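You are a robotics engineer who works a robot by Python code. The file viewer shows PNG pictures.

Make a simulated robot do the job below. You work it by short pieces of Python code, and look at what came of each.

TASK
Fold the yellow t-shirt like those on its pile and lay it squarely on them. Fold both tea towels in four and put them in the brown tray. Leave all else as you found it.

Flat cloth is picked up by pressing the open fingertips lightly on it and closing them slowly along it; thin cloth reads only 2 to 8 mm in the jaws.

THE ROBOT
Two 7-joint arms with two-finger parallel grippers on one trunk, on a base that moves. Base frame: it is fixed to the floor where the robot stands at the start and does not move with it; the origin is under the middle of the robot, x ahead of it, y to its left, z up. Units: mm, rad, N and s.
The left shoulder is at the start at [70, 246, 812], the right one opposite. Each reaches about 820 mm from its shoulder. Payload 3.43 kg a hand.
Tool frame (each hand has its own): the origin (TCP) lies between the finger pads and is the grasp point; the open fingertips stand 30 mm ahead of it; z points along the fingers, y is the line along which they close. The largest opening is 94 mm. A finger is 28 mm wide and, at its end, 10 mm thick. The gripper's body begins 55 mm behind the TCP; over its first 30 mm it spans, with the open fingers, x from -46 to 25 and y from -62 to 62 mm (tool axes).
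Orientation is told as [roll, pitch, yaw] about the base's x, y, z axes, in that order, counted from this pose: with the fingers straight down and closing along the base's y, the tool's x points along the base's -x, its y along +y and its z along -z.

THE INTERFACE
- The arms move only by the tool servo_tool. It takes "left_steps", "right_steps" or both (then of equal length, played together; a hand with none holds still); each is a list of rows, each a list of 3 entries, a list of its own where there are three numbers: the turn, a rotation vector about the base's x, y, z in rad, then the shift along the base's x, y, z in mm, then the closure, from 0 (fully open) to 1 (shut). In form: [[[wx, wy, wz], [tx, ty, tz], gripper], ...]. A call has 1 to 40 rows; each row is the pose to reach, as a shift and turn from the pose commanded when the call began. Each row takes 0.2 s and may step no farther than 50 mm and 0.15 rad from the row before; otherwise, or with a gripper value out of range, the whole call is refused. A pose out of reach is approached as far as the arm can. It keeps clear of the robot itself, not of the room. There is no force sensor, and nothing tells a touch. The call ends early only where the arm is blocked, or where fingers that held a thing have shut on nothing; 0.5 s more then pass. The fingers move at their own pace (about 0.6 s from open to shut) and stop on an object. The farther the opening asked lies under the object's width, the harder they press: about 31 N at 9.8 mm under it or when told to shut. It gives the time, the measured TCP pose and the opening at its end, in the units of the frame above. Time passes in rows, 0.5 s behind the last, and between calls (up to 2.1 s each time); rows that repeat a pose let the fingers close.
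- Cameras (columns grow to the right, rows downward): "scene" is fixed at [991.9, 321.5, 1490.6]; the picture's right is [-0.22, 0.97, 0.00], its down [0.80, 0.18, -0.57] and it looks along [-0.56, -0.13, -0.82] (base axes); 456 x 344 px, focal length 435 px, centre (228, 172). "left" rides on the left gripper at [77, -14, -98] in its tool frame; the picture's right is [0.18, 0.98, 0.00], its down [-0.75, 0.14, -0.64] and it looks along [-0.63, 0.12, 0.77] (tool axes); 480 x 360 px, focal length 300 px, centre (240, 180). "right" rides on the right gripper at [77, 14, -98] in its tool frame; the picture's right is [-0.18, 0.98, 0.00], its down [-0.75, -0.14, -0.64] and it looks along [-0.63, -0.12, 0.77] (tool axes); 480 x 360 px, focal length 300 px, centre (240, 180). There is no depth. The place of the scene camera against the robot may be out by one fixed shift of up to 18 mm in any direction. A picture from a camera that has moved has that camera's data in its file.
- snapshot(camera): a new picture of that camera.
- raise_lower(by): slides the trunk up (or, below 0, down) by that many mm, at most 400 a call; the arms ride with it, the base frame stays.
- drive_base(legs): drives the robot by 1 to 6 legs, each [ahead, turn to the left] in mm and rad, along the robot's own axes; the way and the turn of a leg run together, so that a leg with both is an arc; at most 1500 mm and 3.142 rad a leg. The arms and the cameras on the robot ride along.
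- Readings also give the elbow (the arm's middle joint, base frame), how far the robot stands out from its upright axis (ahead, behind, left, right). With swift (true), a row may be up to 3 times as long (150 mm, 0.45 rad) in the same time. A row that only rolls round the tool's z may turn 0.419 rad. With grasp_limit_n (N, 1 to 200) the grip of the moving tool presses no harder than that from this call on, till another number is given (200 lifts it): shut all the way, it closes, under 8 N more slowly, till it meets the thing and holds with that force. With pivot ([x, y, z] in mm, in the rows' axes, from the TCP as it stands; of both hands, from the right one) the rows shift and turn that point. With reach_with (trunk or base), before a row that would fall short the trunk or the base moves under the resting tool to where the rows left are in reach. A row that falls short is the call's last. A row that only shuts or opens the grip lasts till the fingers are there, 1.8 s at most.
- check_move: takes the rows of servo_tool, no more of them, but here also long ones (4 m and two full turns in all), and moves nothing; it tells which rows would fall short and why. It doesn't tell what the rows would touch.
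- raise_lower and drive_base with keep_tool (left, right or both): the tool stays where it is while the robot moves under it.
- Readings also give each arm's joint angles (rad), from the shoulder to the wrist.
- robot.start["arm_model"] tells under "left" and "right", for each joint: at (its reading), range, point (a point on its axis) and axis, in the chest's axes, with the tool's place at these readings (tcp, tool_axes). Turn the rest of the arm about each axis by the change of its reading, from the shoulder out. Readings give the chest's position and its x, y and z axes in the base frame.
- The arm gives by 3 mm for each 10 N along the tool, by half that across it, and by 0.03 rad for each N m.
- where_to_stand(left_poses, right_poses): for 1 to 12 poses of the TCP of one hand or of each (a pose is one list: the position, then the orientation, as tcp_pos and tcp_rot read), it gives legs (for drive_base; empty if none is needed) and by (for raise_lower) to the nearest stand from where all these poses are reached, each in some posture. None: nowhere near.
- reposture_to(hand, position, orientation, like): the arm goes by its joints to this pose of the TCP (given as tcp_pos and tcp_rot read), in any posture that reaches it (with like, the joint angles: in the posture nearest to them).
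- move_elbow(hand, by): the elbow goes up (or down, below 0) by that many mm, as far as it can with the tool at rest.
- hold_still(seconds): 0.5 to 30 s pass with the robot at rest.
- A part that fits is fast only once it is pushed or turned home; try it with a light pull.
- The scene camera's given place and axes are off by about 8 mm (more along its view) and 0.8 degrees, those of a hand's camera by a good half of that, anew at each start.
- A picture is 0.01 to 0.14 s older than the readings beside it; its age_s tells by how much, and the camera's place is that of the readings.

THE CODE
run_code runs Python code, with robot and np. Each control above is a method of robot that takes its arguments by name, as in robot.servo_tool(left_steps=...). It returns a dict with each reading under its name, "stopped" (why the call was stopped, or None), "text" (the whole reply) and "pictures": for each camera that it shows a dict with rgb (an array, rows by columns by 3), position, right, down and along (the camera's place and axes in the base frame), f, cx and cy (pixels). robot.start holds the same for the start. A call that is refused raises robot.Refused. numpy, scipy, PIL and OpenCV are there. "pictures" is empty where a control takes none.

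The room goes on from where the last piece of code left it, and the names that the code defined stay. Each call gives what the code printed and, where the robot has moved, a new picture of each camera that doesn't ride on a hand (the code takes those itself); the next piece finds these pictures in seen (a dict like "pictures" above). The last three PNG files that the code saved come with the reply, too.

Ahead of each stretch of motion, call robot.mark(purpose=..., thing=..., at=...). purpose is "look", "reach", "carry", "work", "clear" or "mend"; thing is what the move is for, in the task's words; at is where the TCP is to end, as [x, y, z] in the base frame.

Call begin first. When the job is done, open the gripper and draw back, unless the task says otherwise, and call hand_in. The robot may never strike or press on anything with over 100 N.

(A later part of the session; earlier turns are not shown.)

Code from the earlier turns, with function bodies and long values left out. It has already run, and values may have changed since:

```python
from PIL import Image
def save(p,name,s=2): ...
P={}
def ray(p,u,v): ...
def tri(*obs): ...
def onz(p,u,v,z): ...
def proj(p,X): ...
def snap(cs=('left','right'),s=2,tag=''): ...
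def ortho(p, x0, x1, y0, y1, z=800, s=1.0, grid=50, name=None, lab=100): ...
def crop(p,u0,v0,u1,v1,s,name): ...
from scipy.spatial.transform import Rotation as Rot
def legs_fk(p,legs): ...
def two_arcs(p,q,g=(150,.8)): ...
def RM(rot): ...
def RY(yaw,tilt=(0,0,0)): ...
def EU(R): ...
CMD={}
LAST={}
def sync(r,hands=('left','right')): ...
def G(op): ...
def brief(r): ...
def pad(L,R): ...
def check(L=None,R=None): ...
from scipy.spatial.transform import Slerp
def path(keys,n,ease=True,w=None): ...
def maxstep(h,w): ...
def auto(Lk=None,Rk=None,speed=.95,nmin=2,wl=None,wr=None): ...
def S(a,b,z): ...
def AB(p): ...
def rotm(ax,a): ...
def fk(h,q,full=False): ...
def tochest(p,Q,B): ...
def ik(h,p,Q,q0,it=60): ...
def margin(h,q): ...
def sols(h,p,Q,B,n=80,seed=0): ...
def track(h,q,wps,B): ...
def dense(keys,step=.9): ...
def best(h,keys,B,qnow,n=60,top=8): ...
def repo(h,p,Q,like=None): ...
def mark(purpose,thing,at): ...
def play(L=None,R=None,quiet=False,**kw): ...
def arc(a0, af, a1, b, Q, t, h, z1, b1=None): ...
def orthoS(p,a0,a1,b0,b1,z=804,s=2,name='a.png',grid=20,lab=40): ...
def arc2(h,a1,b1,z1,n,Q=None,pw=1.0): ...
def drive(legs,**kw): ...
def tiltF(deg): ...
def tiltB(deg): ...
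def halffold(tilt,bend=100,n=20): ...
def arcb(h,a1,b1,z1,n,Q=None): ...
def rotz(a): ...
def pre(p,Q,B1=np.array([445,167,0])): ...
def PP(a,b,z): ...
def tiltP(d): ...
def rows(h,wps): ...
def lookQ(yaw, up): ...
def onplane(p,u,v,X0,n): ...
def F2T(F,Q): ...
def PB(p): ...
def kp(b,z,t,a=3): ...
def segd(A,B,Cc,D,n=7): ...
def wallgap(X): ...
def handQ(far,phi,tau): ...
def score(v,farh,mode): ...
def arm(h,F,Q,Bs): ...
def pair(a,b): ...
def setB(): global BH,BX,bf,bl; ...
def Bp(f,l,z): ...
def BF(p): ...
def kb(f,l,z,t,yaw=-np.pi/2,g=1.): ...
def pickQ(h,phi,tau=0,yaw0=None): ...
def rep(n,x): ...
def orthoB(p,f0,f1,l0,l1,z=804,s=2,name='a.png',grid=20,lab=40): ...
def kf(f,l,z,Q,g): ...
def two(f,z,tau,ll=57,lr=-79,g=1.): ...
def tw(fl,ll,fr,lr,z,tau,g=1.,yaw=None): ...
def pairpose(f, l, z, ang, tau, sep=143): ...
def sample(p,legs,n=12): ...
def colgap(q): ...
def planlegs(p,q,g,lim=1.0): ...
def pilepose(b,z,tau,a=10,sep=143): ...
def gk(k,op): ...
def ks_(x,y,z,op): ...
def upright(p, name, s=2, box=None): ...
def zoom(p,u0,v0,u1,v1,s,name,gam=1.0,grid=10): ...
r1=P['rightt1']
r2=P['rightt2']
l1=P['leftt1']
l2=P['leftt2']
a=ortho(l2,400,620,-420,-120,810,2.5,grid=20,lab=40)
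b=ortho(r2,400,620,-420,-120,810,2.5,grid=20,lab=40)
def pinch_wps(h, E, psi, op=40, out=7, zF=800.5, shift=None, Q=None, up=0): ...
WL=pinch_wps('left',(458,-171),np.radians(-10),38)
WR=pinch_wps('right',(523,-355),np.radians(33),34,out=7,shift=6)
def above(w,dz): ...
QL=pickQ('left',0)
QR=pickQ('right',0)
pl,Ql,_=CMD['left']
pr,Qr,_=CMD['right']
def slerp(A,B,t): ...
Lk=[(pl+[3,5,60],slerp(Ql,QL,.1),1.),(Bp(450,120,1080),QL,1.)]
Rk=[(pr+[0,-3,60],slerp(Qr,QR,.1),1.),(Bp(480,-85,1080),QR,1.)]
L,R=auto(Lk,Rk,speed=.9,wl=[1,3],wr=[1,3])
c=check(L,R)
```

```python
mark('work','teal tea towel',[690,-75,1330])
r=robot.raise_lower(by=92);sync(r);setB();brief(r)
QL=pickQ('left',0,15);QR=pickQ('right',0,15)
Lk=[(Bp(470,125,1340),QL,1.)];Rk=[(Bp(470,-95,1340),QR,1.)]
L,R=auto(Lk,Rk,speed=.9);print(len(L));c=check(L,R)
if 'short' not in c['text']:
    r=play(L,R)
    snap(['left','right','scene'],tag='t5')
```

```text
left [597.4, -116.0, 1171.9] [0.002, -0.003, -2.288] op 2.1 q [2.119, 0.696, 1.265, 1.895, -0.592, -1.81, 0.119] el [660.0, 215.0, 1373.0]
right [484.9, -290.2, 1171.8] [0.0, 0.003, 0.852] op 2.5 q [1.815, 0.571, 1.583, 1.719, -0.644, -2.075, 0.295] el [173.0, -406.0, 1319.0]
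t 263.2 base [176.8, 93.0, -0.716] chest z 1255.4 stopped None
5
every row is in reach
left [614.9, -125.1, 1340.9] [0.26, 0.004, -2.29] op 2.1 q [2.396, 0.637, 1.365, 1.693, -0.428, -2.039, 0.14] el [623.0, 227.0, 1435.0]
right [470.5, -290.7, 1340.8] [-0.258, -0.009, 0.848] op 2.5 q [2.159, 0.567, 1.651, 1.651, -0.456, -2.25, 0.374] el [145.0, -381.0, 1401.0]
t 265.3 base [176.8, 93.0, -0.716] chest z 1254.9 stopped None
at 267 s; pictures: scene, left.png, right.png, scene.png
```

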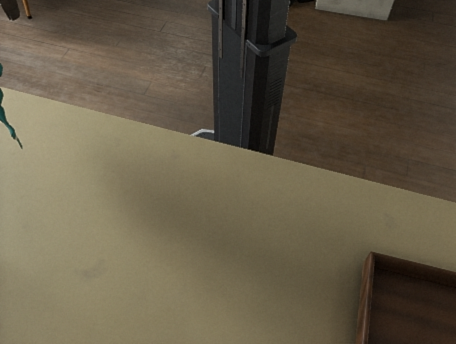

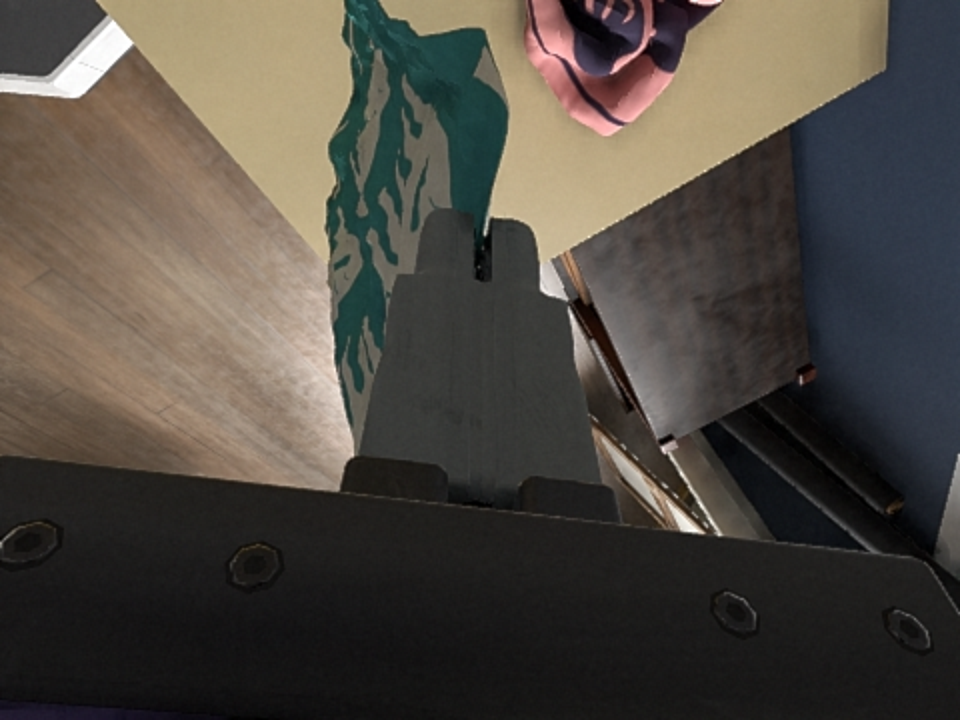

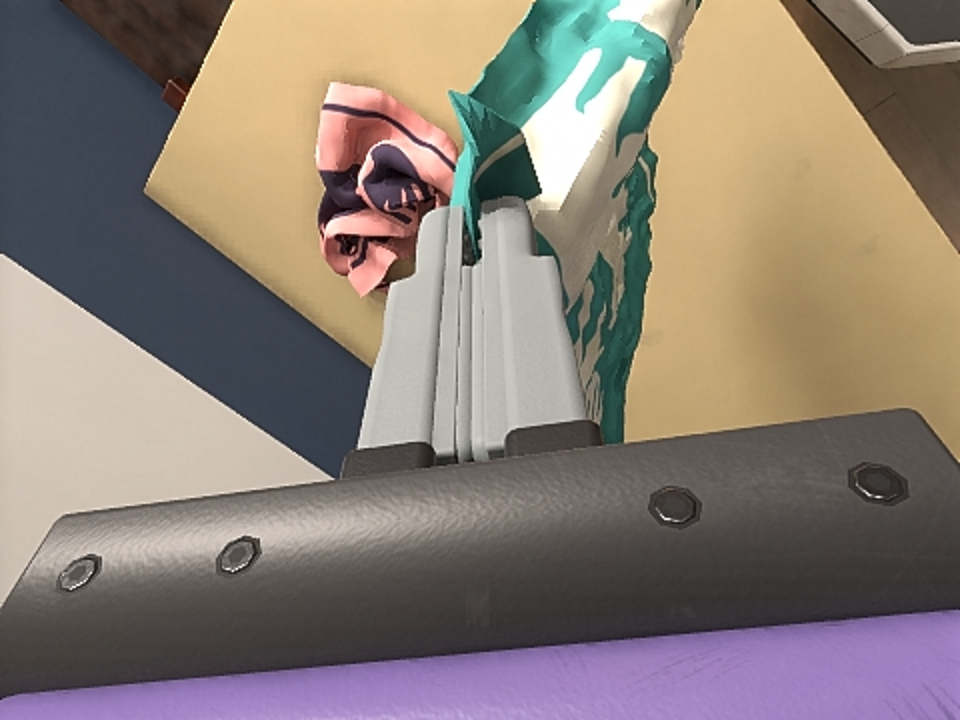

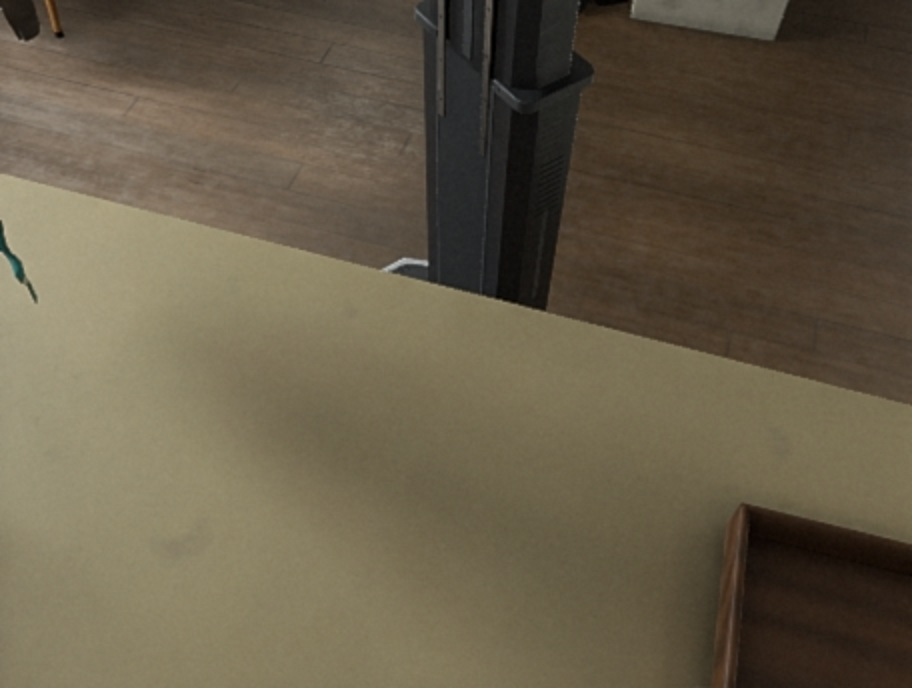

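```python
p0=np.array(LAST['robot x, y, heading'])
legs=[[0,0.66]]
S_=sample(p0,legs,6);print(S_[-1],min(colgap(q) for q in S_))
mark('carry','teal tea towel',[640,-30,1340])
r=drive(legs);setB()
snap(['left','right','scene'],tag='t6')
```

```text
[ 1.768e+02  9.300e+01 -5.600e-02] 276.55793498367814
left [655.4, 189.7, 1340.5] [0.26, 0.003, -1.623] op 2.1 q [2.396, 0.635, 1.361, 1.693, -0.429, -2.035, 0.138] el [444.0, 472.0, 1435.0]
right [643.8, -29.7, 1341.0] [-0.258, -0.004, 1.52] op 2.5 q [2.162, 0.567, 1.648, 1.651, -0.454, -2.25, 0.367] el [444.0, -301.0, 1402.0]
t 270.4 base [178.8, 90.1, -0.054] chest z 1255.0 stopped None
at 272 s; pictures: scene, left.png, right.png, scene.png
```

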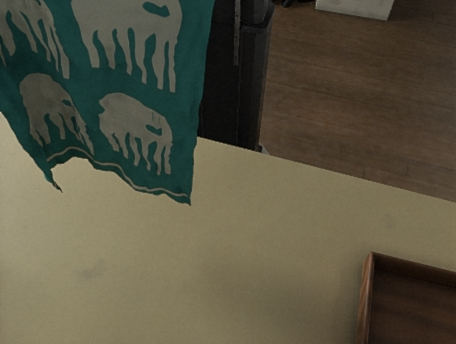

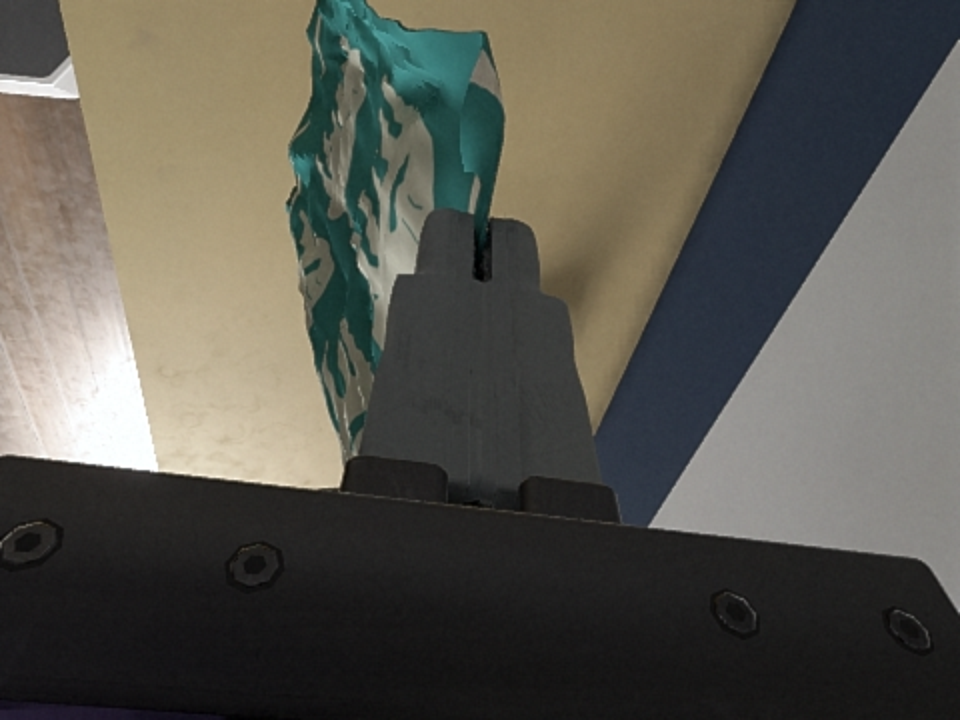

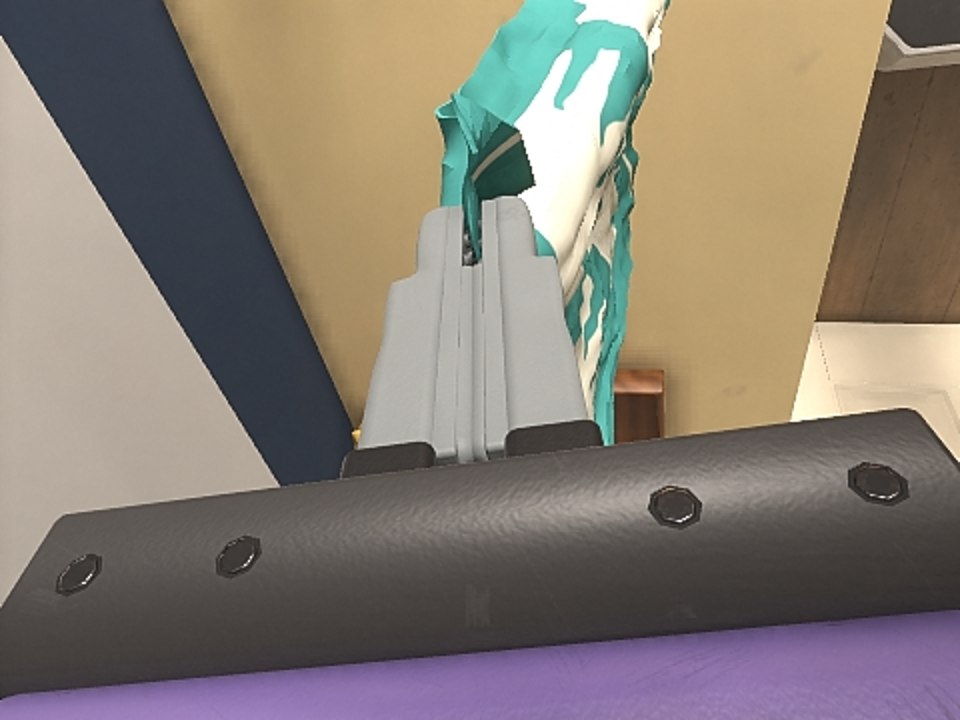

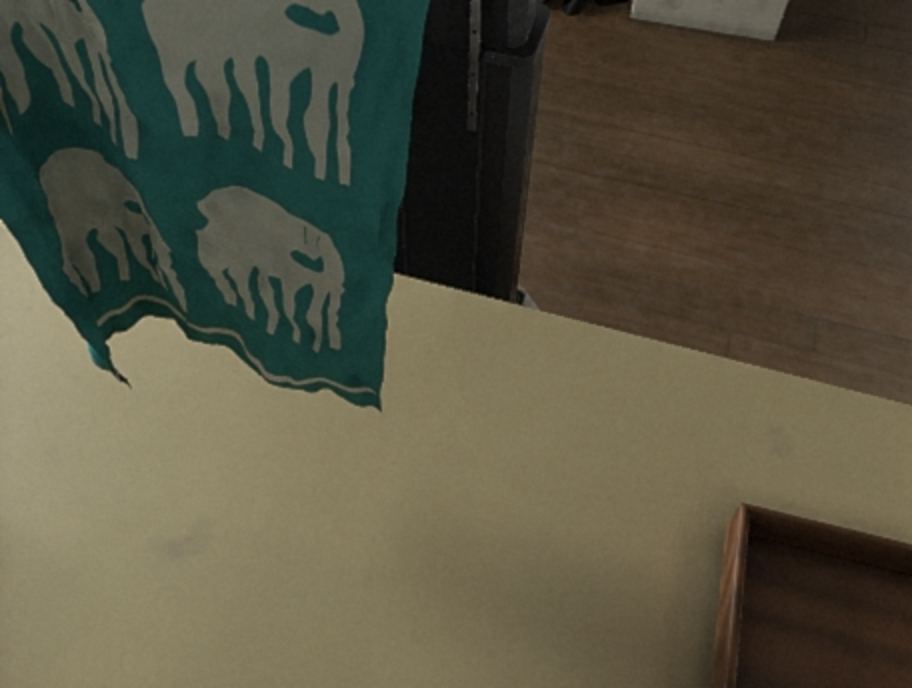

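```python
s=P['scenet6']
def onx(p,u,v,x):
    o,d=ray(p,u,v);return (o+d*(x-o[0])/d[0]).round()
for x in (620,650,680,720):
    print(x,[onx(s,*uv,x) for uv in [(190,205),(214,0),(133,189),(75,158),(52,170),(65,193),(0,110)]])
s5=P['scenet5'];print([onx(s5,18,151,x) for x in (600,620,640,660)])
zoom(s,0,0,240,220,4,'a.png',.6)
```

```text
620 [array([620., 166., 822.]), array([ 620.,  222., 1237.]), array([620.,  62., 839.]), array([620., -29., 903.]), array([620., -91., 849.]), array([620., -91., 771.]), array([ 620., -124.,  998.])]
650 [array([650., 179., 876.]), array([ 650.,  230., 1258.]), array([650.,  83., 891.]), array([650.,  -1., 951.]), array([650., -57., 901.]), array([650., -58., 829.]), array([ 650.,  -88., 1038.])]
680 [array([680., 191., 930.]), array([ 680.,  238., 1278.]), array([680., 104., 944.]), array([680.,  28., 998.]), array([680., -24., 952.]), array([680., -25., 887.]), array([ 680.,  -52., 1077.])]
720 [array([ 720.,  208., 1002.]), array([ 720.,  249., 1305.]), array([ 720.,  132., 1014.]), array([ 720.,   65., 1061.]), array([ 720.,   20., 1021.]), array([720.,  20., 965.]), array([ 720.,   -4., 1130.])]
[array([ 600., -165.,  858.]), array([ 620., -140.,  891.]), array([ 640., -115.,  923.]), array([660., -90., 955.])]
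at 272 s; pictures: a.png
```

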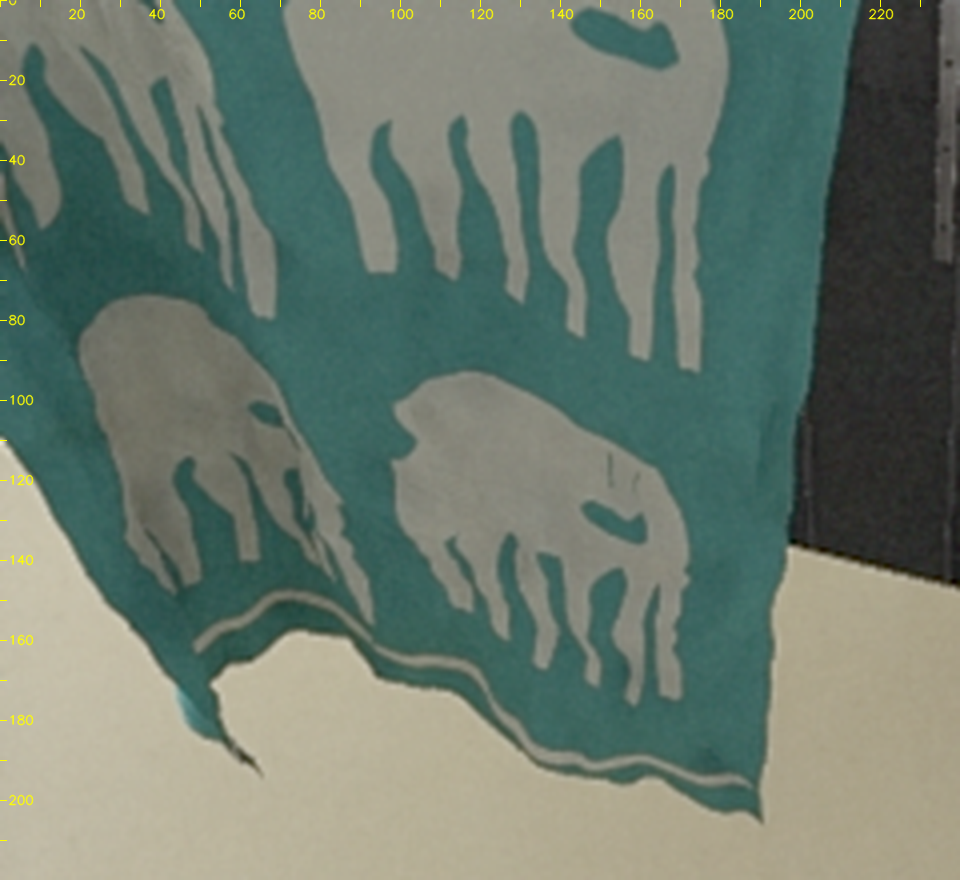

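```python
def two(f,z,tau,g=1.,lc=15,half=113,phi=0):
    return kf(f,lc+half,z,pickQ('left',phi,tau),g),kf(f,lc-half,z,pickQ('right',-phi,tau),g)
ks=[two(660,1300,38),two(785,1275,50),two(745,1210,48),two(600,1085,45),two(430,925,40),two(335,840,35),two(305,822,35)]
Lk=[k[0] for k in ks];Rk=[k[1] for k in ks]
w=[4,3.5,3,5,6,4,2]
L,R=auto(Lk,Rk,speed=.9,wl=w,wr=w);print(len(L));c=check(L,R)
if 'short' not in c['text']:
    mark('work','teal tea towel',Rk[-1][0]);r=play(L,R)
    snap(['left','right','scene'],tag='t7')
```

```text
31
every row is in reach
left [473.8, 201.8, 846.9] [0.614, 0.002, -1.628] op 2.1 q [1.244, 0.634, 0.787, 2.342, -2.506, -1.787, 1.152] el [496.0, 475.0, 1157.0]
right [461.8, -20.9, 847.3] [-0.614, -0.004, 1.517] op 2.5 q [0.953, 0.675, 1.073, 2.295, -2.531, -1.883, 0.986] el [417.0, -329.0, 1103.0]
t 279.4 base [178.7, 90.1, -0.054] chest z 1255.2 stopped None
at 279 s; pictures: scene, left.png, right.png, scene.png
```

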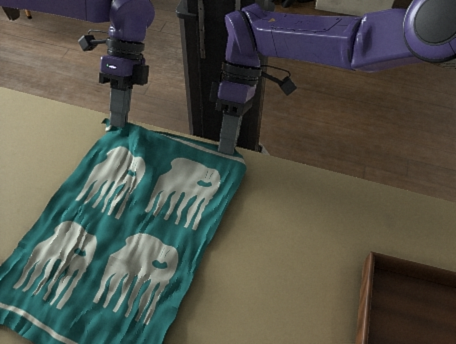

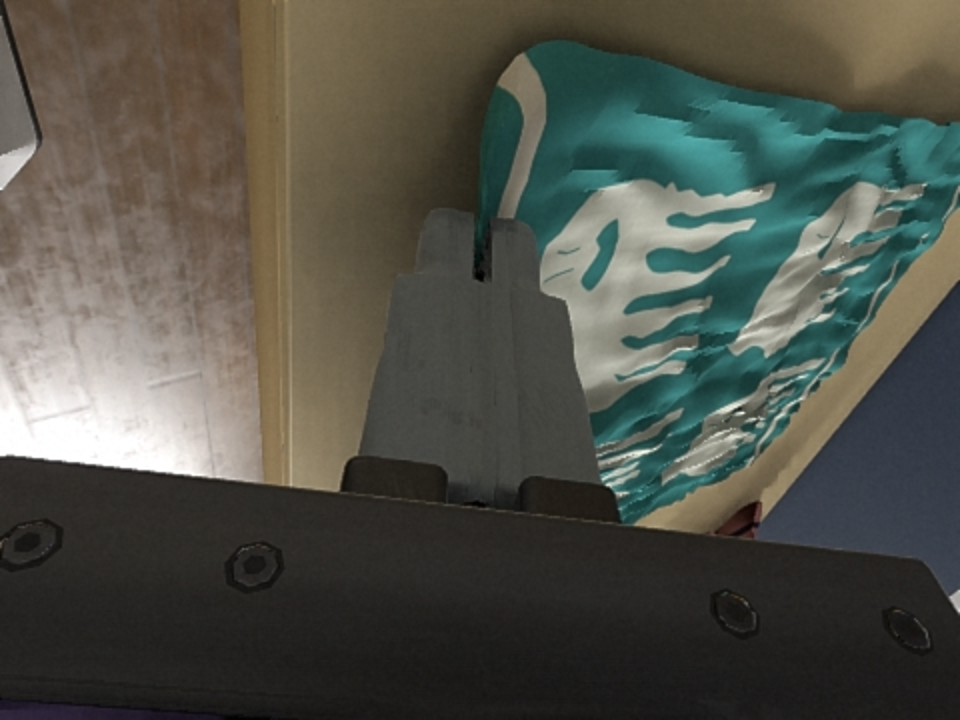

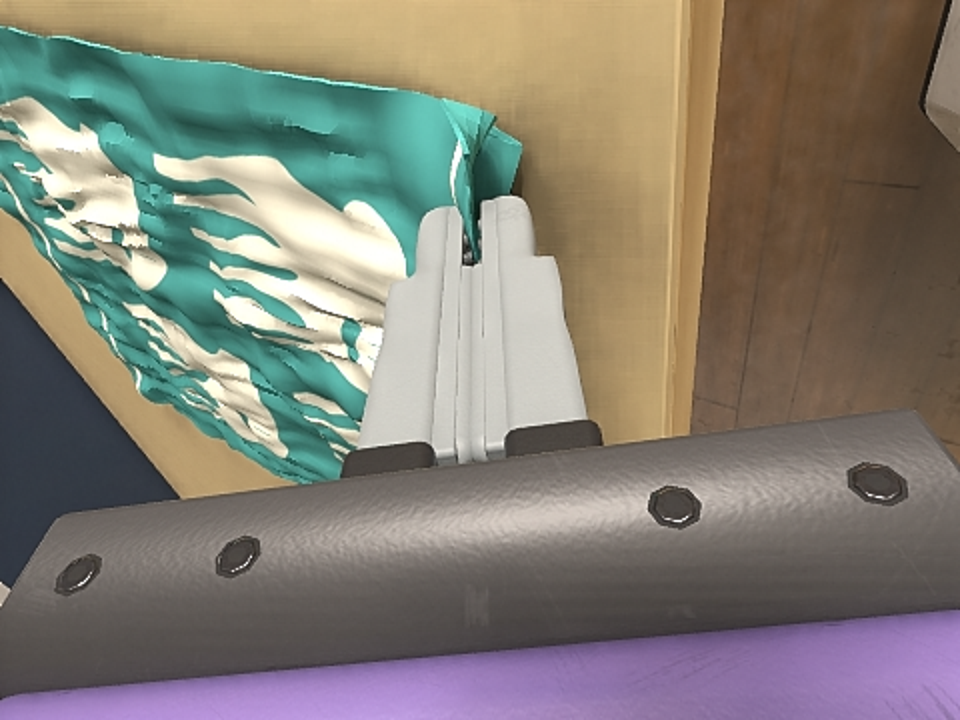

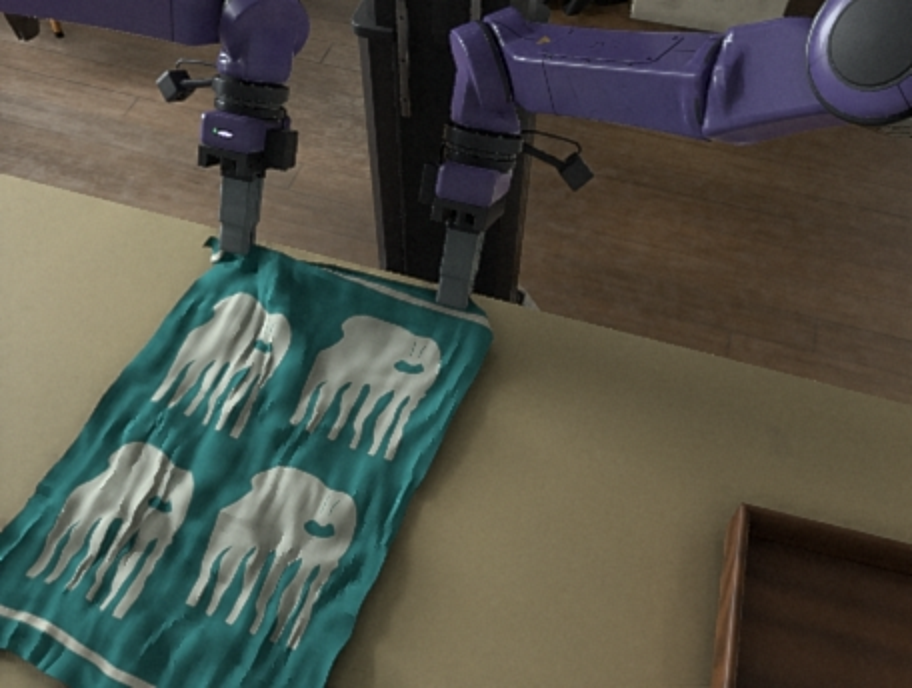

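```python
a=two(305,822,35,G(25));b=two(300,824,35,G(40));
L=[a[0],b[0]];R=[a[1],b[1]]
ks=[two(285,870,30,G(42)),two(380,990,15,G(45),half=140),two(520,1030,0,G(50),half=170)]
sv=dict(CMD);CMD['left']=L[-1];CMD['right']=R[-1]
L2,R2=auto([k[0] for k in ks],[k[1] for k in ks],speed=.9);CMD.update(sv)
L+=L2;R+=R2;print(len(L));c=check(L,R)
if 'short' not in c['text']:
    mark('clear','teal tea towel',R[-1][0]);r=play(L,R)
    snap(['left','right','scene'],tag='t8')
```

```text
14
left hand would fall short: row 5, 6, 7, 8, 9, 10, 11 (row 5: joint 4 at its end (1 is at the shoulder); short by 28.0 mm and 0.052 rad; another posture of the arm reaches the last pose; with reach_with the robot looks for a place from which the rows are in reach)
right hand would fall short: row 5, 6, 7, 8 (row 5: joint 4 at its end (1 is at the shoulder); short by 3.0 mm and 0.0 rad; another posture of the arm reaches the last pose; with reach_with the robot looks for a place from which the rows are in reach)
at 279 s; pictures: scene
```

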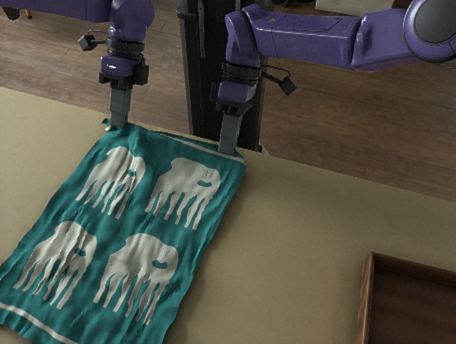

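```python
L=[a[0],b[0]];R=[a[1],b[1]]
ks=[two(300,862,30,G(42)),two(420,930,18,G(45),half=130),two(530,1030,0,G(50),half=170)]
sv=dict(CMD);CMD['left']=L[-1];CMD['right']=R[-1]
L2,R2=auto([k[0] for k in ks],[k[1] for k in ks],speed=.9);CMD.update(sv)
L+=L2;R+=R2;print(len(L));c=check(L,R)
if 'short' not in c['text']:
    mark('clear','teal tea towel',R[-1][0]);r=play(L,R)
    snap(['left','right','scene'],tag='t8')
```

```text
14
every row is in reach
left [718.6, 246.8, 1060.2] [-0.003, 0.0, -1.627] op 48.9 q [1.831, 0.737, 1.227, 1.667, -0.888, -1.667, -0.192] el [499.0, 494.0, 1305.0]
right [700.9, -92.5, 1060.1] [0.0, -0.003, 1.52] op 48.5 q [1.524, 0.698, 1.616, 1.646, -0.977, -1.934, 0.0] el [468.0, -335.0, 1245.0]
t 283.0 base [178.7, 90.1, -0.054] chest z 1255.0 stopped None
at 283 s; pictures: scene, left.png, right.png, scene.png
```

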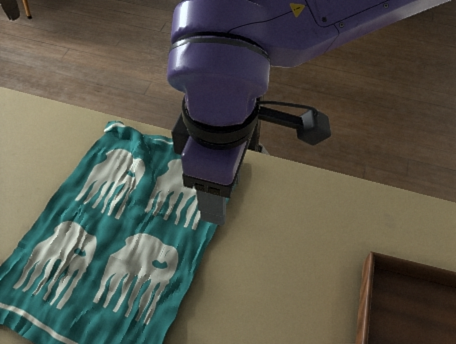

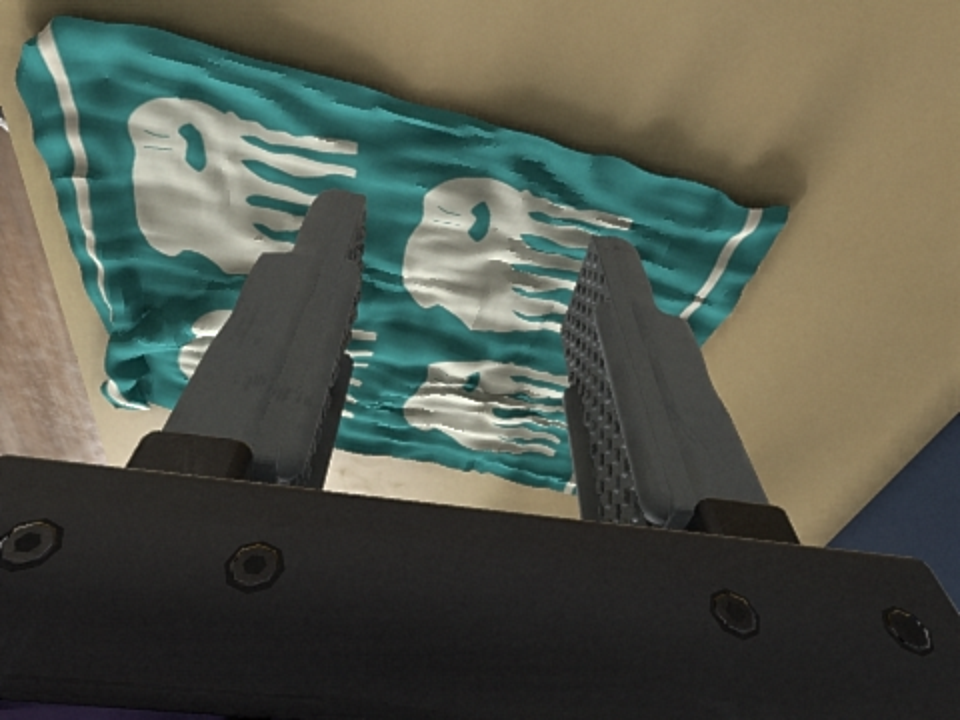

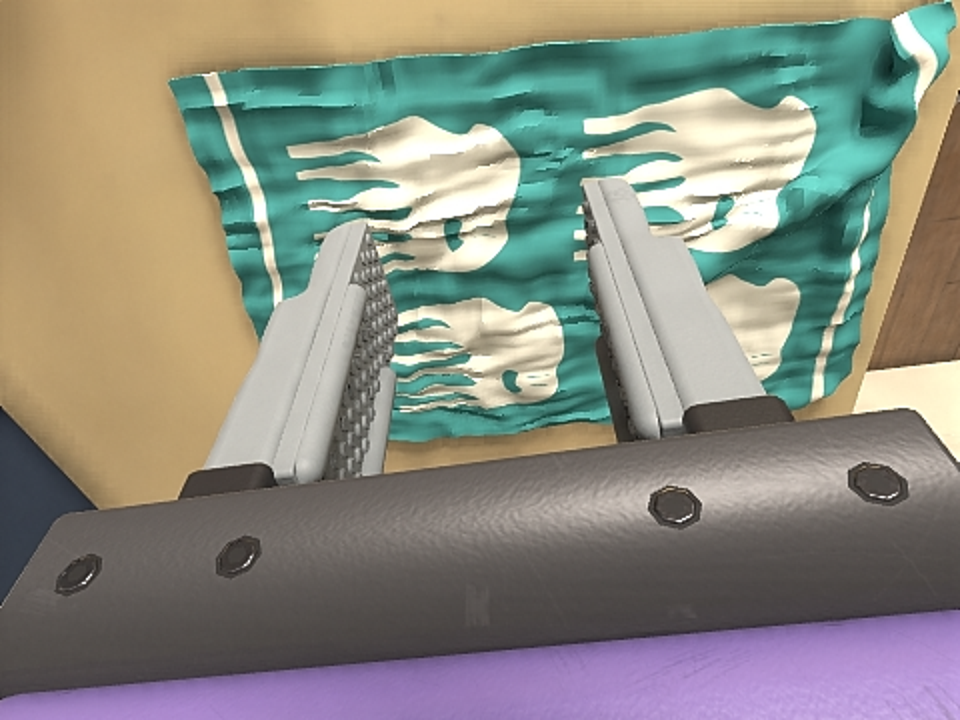

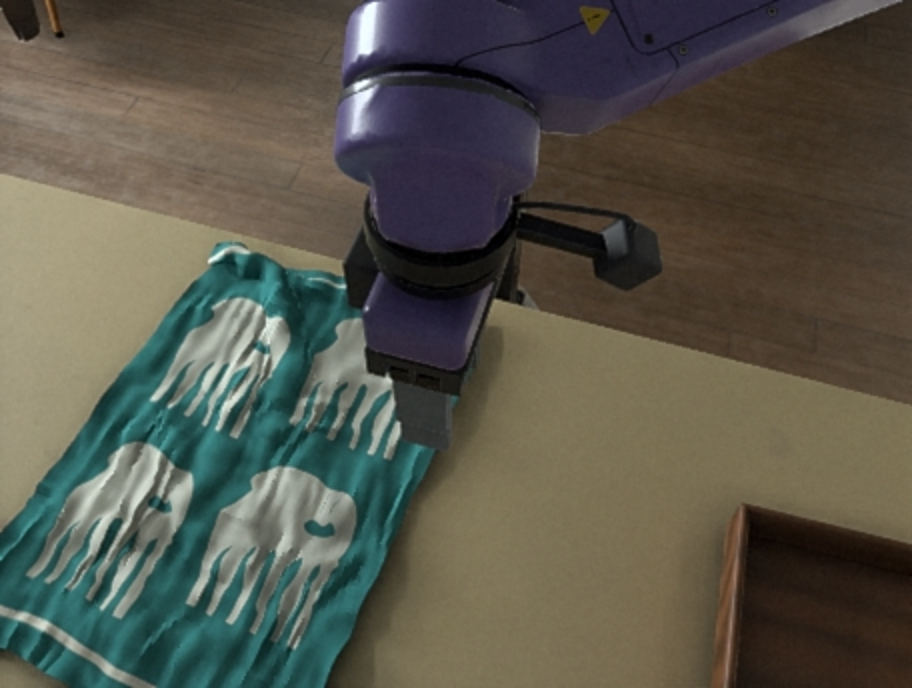

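```python
l=P['leftt8'];r_=P['rightt8']
a=ortho(l,420,960,-130,300,805,1.5);b=ortho(r_,420,960,-130,300,805,1.5)
Image.fromarray(np.hstack([a,b])).save('a.png')
print('FL',onz(l,394,103,805),'FR',onz(r_,84.5,39,805),'NR',onz(r_,476,2,805))
zoom(r_,400,0,480,110,8,'b.png');zoom(l,0,0,100,110,8,'c.png',.7)
```

```text
FL [922.47683975 183.07267669 805.        ] FR [ 870.61356904 -117.68139186  805.        ] NR [460.9086833  -55.73578344 805.        ]
at 283 s; pictures: a.png, b.png, c.png
```

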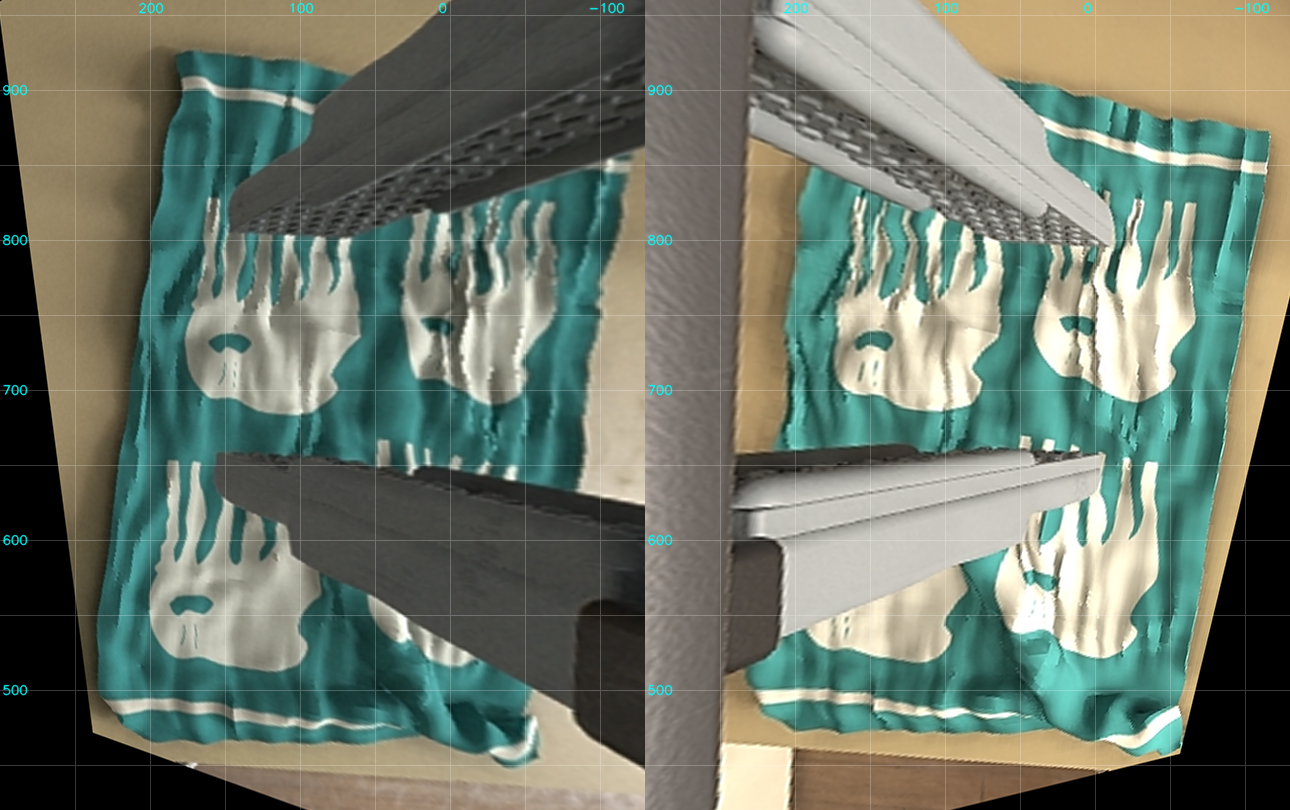

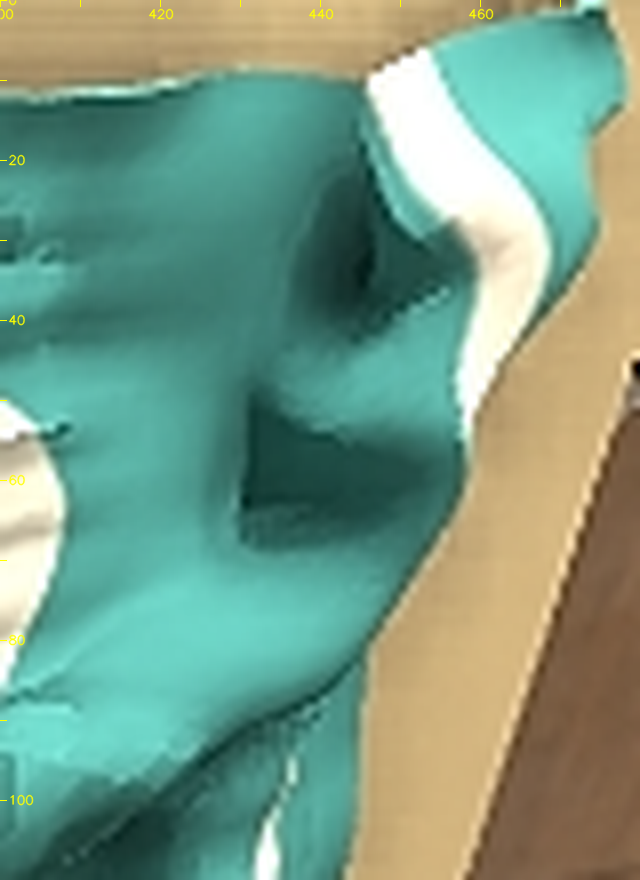

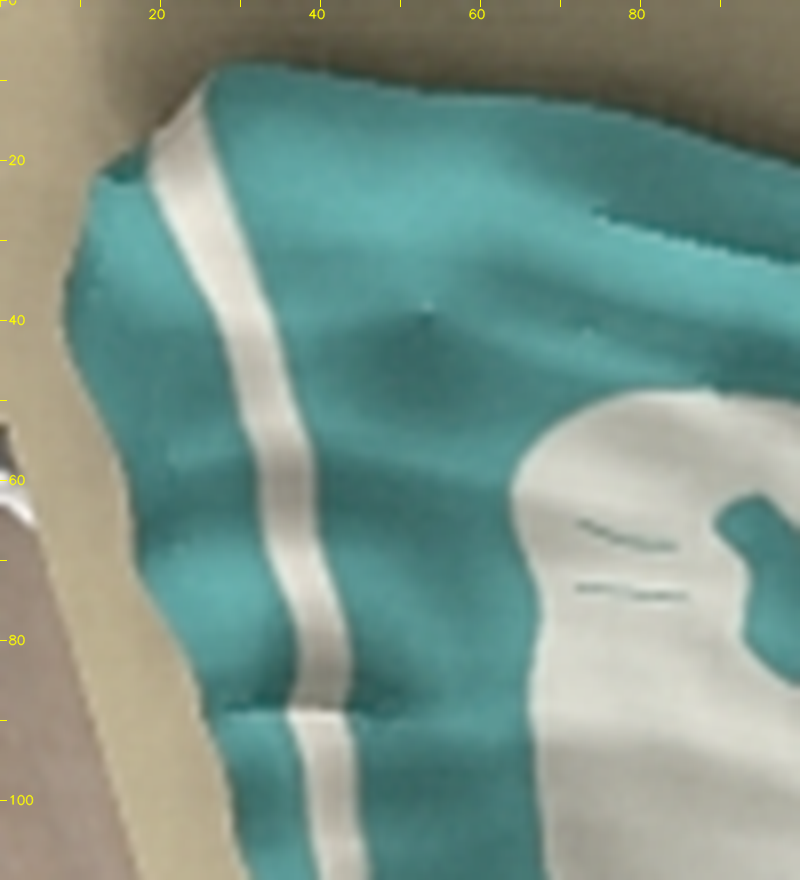

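```python
p0=np.array(LAST['robot x, y, heading']);legs=[[120,0]]
S_=sample(p0,legs,6);assert min(colgap(q) for q in S_)>100
mark('reach','teal tea towel',[868,-98,900])
r=drive(legs);setB()
FL=np.array([922.5,183.]);FR=np.array([870.6,-117.7]);u_=(FL-FR)/np.linalg.norm(FL-FR);psi=np.arctan2(-u_[0],u_[1]);print(psi)
QL=pickQ('left',0,0,psi);QR=pickQ('right',0,0,psi)
WL=pinch_wps('left',FL-18*u_,psi+np.pi,38,Q=QL);WR=pinch_wps('right',FR+18*u_,psi+np.pi,38,Q=QR)
L,R=auto([above(WL[0],70)],[above(WR[0],70)],speed=.9);c=check(L,R)
if 'short' not in c['text']:
    r=play(L,R);snap(['left','right'],tag='t9')
    a=ortho(P['leftt9'],860,980,100,220,804,4,grid=10,lab=20);b=ortho(P['rightt9'],810,930,-150,-30,804,4,grid=10,lab=20)
    Image.fromarray(np.hstack([a,b])).save('a.png')
```

```text
left [837.5, 242.9, 1060.5] [0.0, 0.0, -1.621] op 48.9 q [1.831, 0.738, 1.227, 1.669, -0.89, -1.665, -0.19] el [618.0, 490.0, 1305.0]
right [820.6, -96.2, 1060.7] [-0.003, -0.002, 1.524] op 48.5 q [1.524, 0.7, 1.616, 1.651, -0.979, -1.932, 0.003] el [590.0, -340.0, 1245.0]
t 285.0 base [297.9, 82.1, -0.048] chest z 1255.0 stopped None
-0.17091338916109625
every row is in reach
left [908.4, 167.1, 899.8] [-0.002, 0.003, -1.744] op 38.0 q [1.438, 0.281, 1.25, 1.011, -1.08, -1.426, -0.552] el [667.0, 366.0, 1209.0]
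right [862.2, -98.3, 899.5] [-0.002, -0.002, 1.402] op 39.5 q [1.244, 0.525, 1.58, 1.29, -1.325, -1.604, -0.182] el [603.0, -297.0, 1171.0]
t 286.8 base [297.9, 82.1, -0.048] chest z 1255.5 stopped None
at 287 s; pictures: scene, left.png, right.png, a.png
```

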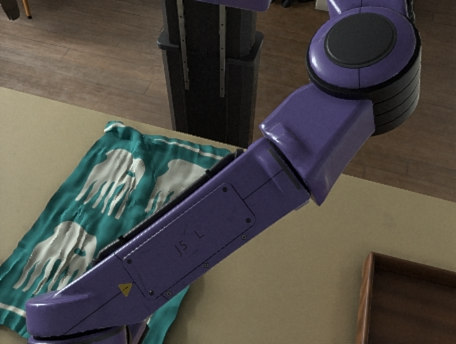

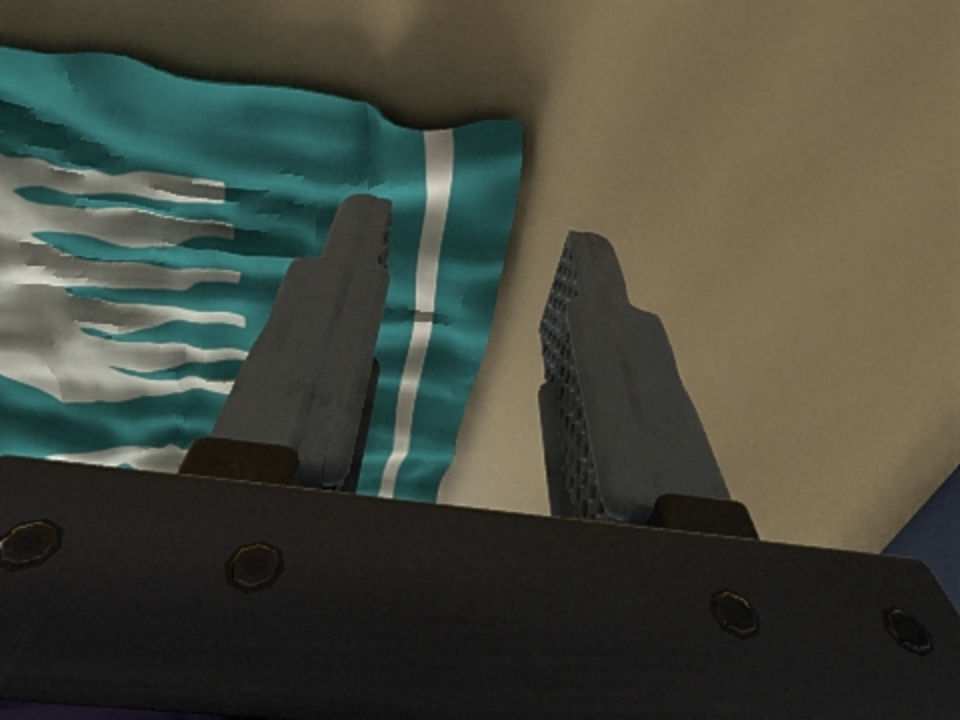

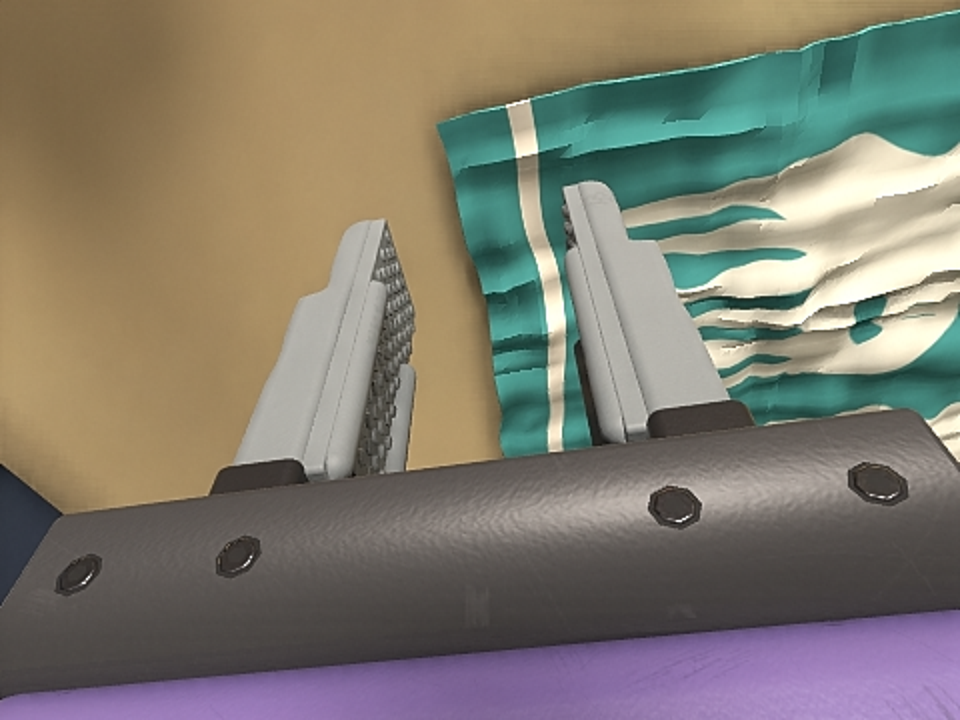

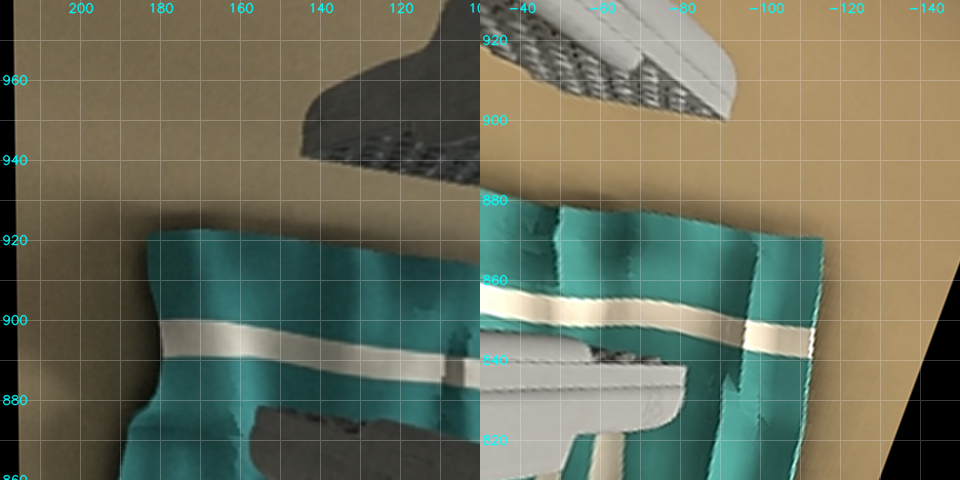

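```python
WL=pinch_wps('left',(922,165.5),psi+np.pi,38,Q=QL);WR=pinch_wps('right',(872,-98.5),psi+np.pi,38,Q=QR)
L,R=auto([WL[0]],[WR[0]],speed=.5);L+=WL;R+=WR
c=check(L,R)
if 'short' not in c['text']:
    r=play(L,R)
    sep=np.linalg.norm(CMD['left'][0]-CMD['right'][0]);print(sep)
    if min(r['left_opening'],r['right_opening'])>0.8:
        hf=sep/2+2
        fl=BF(CMD['left'][0]);fr=BF(CMD['right'][0]);print(fl,fr)
        Lk=[(CMD['left'][0]+[-15,3,60],QL,1.)];Rk=[(CMD['right'][0]+[-10,2,60],QR,1.)]
        for k in [two(480,1080,0,lc=0,half=hf),two(385,1300,0,lc=20,half=hf)]: Lk.append(k[0]);Rk.append(k[1])
        L,R=auto(Lk,Rk,speed=.9,wl=[1.3,4,4],wr=[1.3,4,4]);c=check(L,R)
        if 'short' not in c['text']:
            mark('work','teal tea towel',Rk[-1][0]);r=play(L,R)
    snap(['left','right','scene'],tag='t10')
```

```text
every row is in reach
left [899.7, 168.9, 831.4] [0.0, 0.002, -1.745] op 2.3 q [1.321, 0.215, 1.201, 0.881, -1.136, -1.288, -0.642] el [661.0, 348.0, 1173.0]
right [850.7, -94.6, 832.4] [-0.004, -0.003, 1.4] op 2.7 q [1.143, 0.475, 1.543, 1.201, -1.44, -1.452, -0.25] el [599.0, -283.0, 1142.0]
t 289.4 base [297.9, 82.1, -0.048] chest z 1254.9 stopped None
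268.69313351851775
[594.5 114.3] [ 557.4 -151.9]
every row is in reach
left [692.2, 221.7, 1329.7] [-0.002, -0.002, -1.625] op 2.1 q [2.531, 0.777, 1.269, 1.866, -0.042, -2.199, 0.26] el [528.0, 503.0, 1436.0]
right [678.6, -50.5, 1329.1] [-0.002, 0.0, 1.52] op 2.7 q [2.26, 0.688, 1.583, 1.826, -0.054, -2.346, 0.538] el [537.0, -335.0, 1410.0]
t 293.4 base [297.9, 82.1, -0.048] chest z 1255.2 stopped None
at 295 s; pictures: scene, left.png, right.png, scene.png
```

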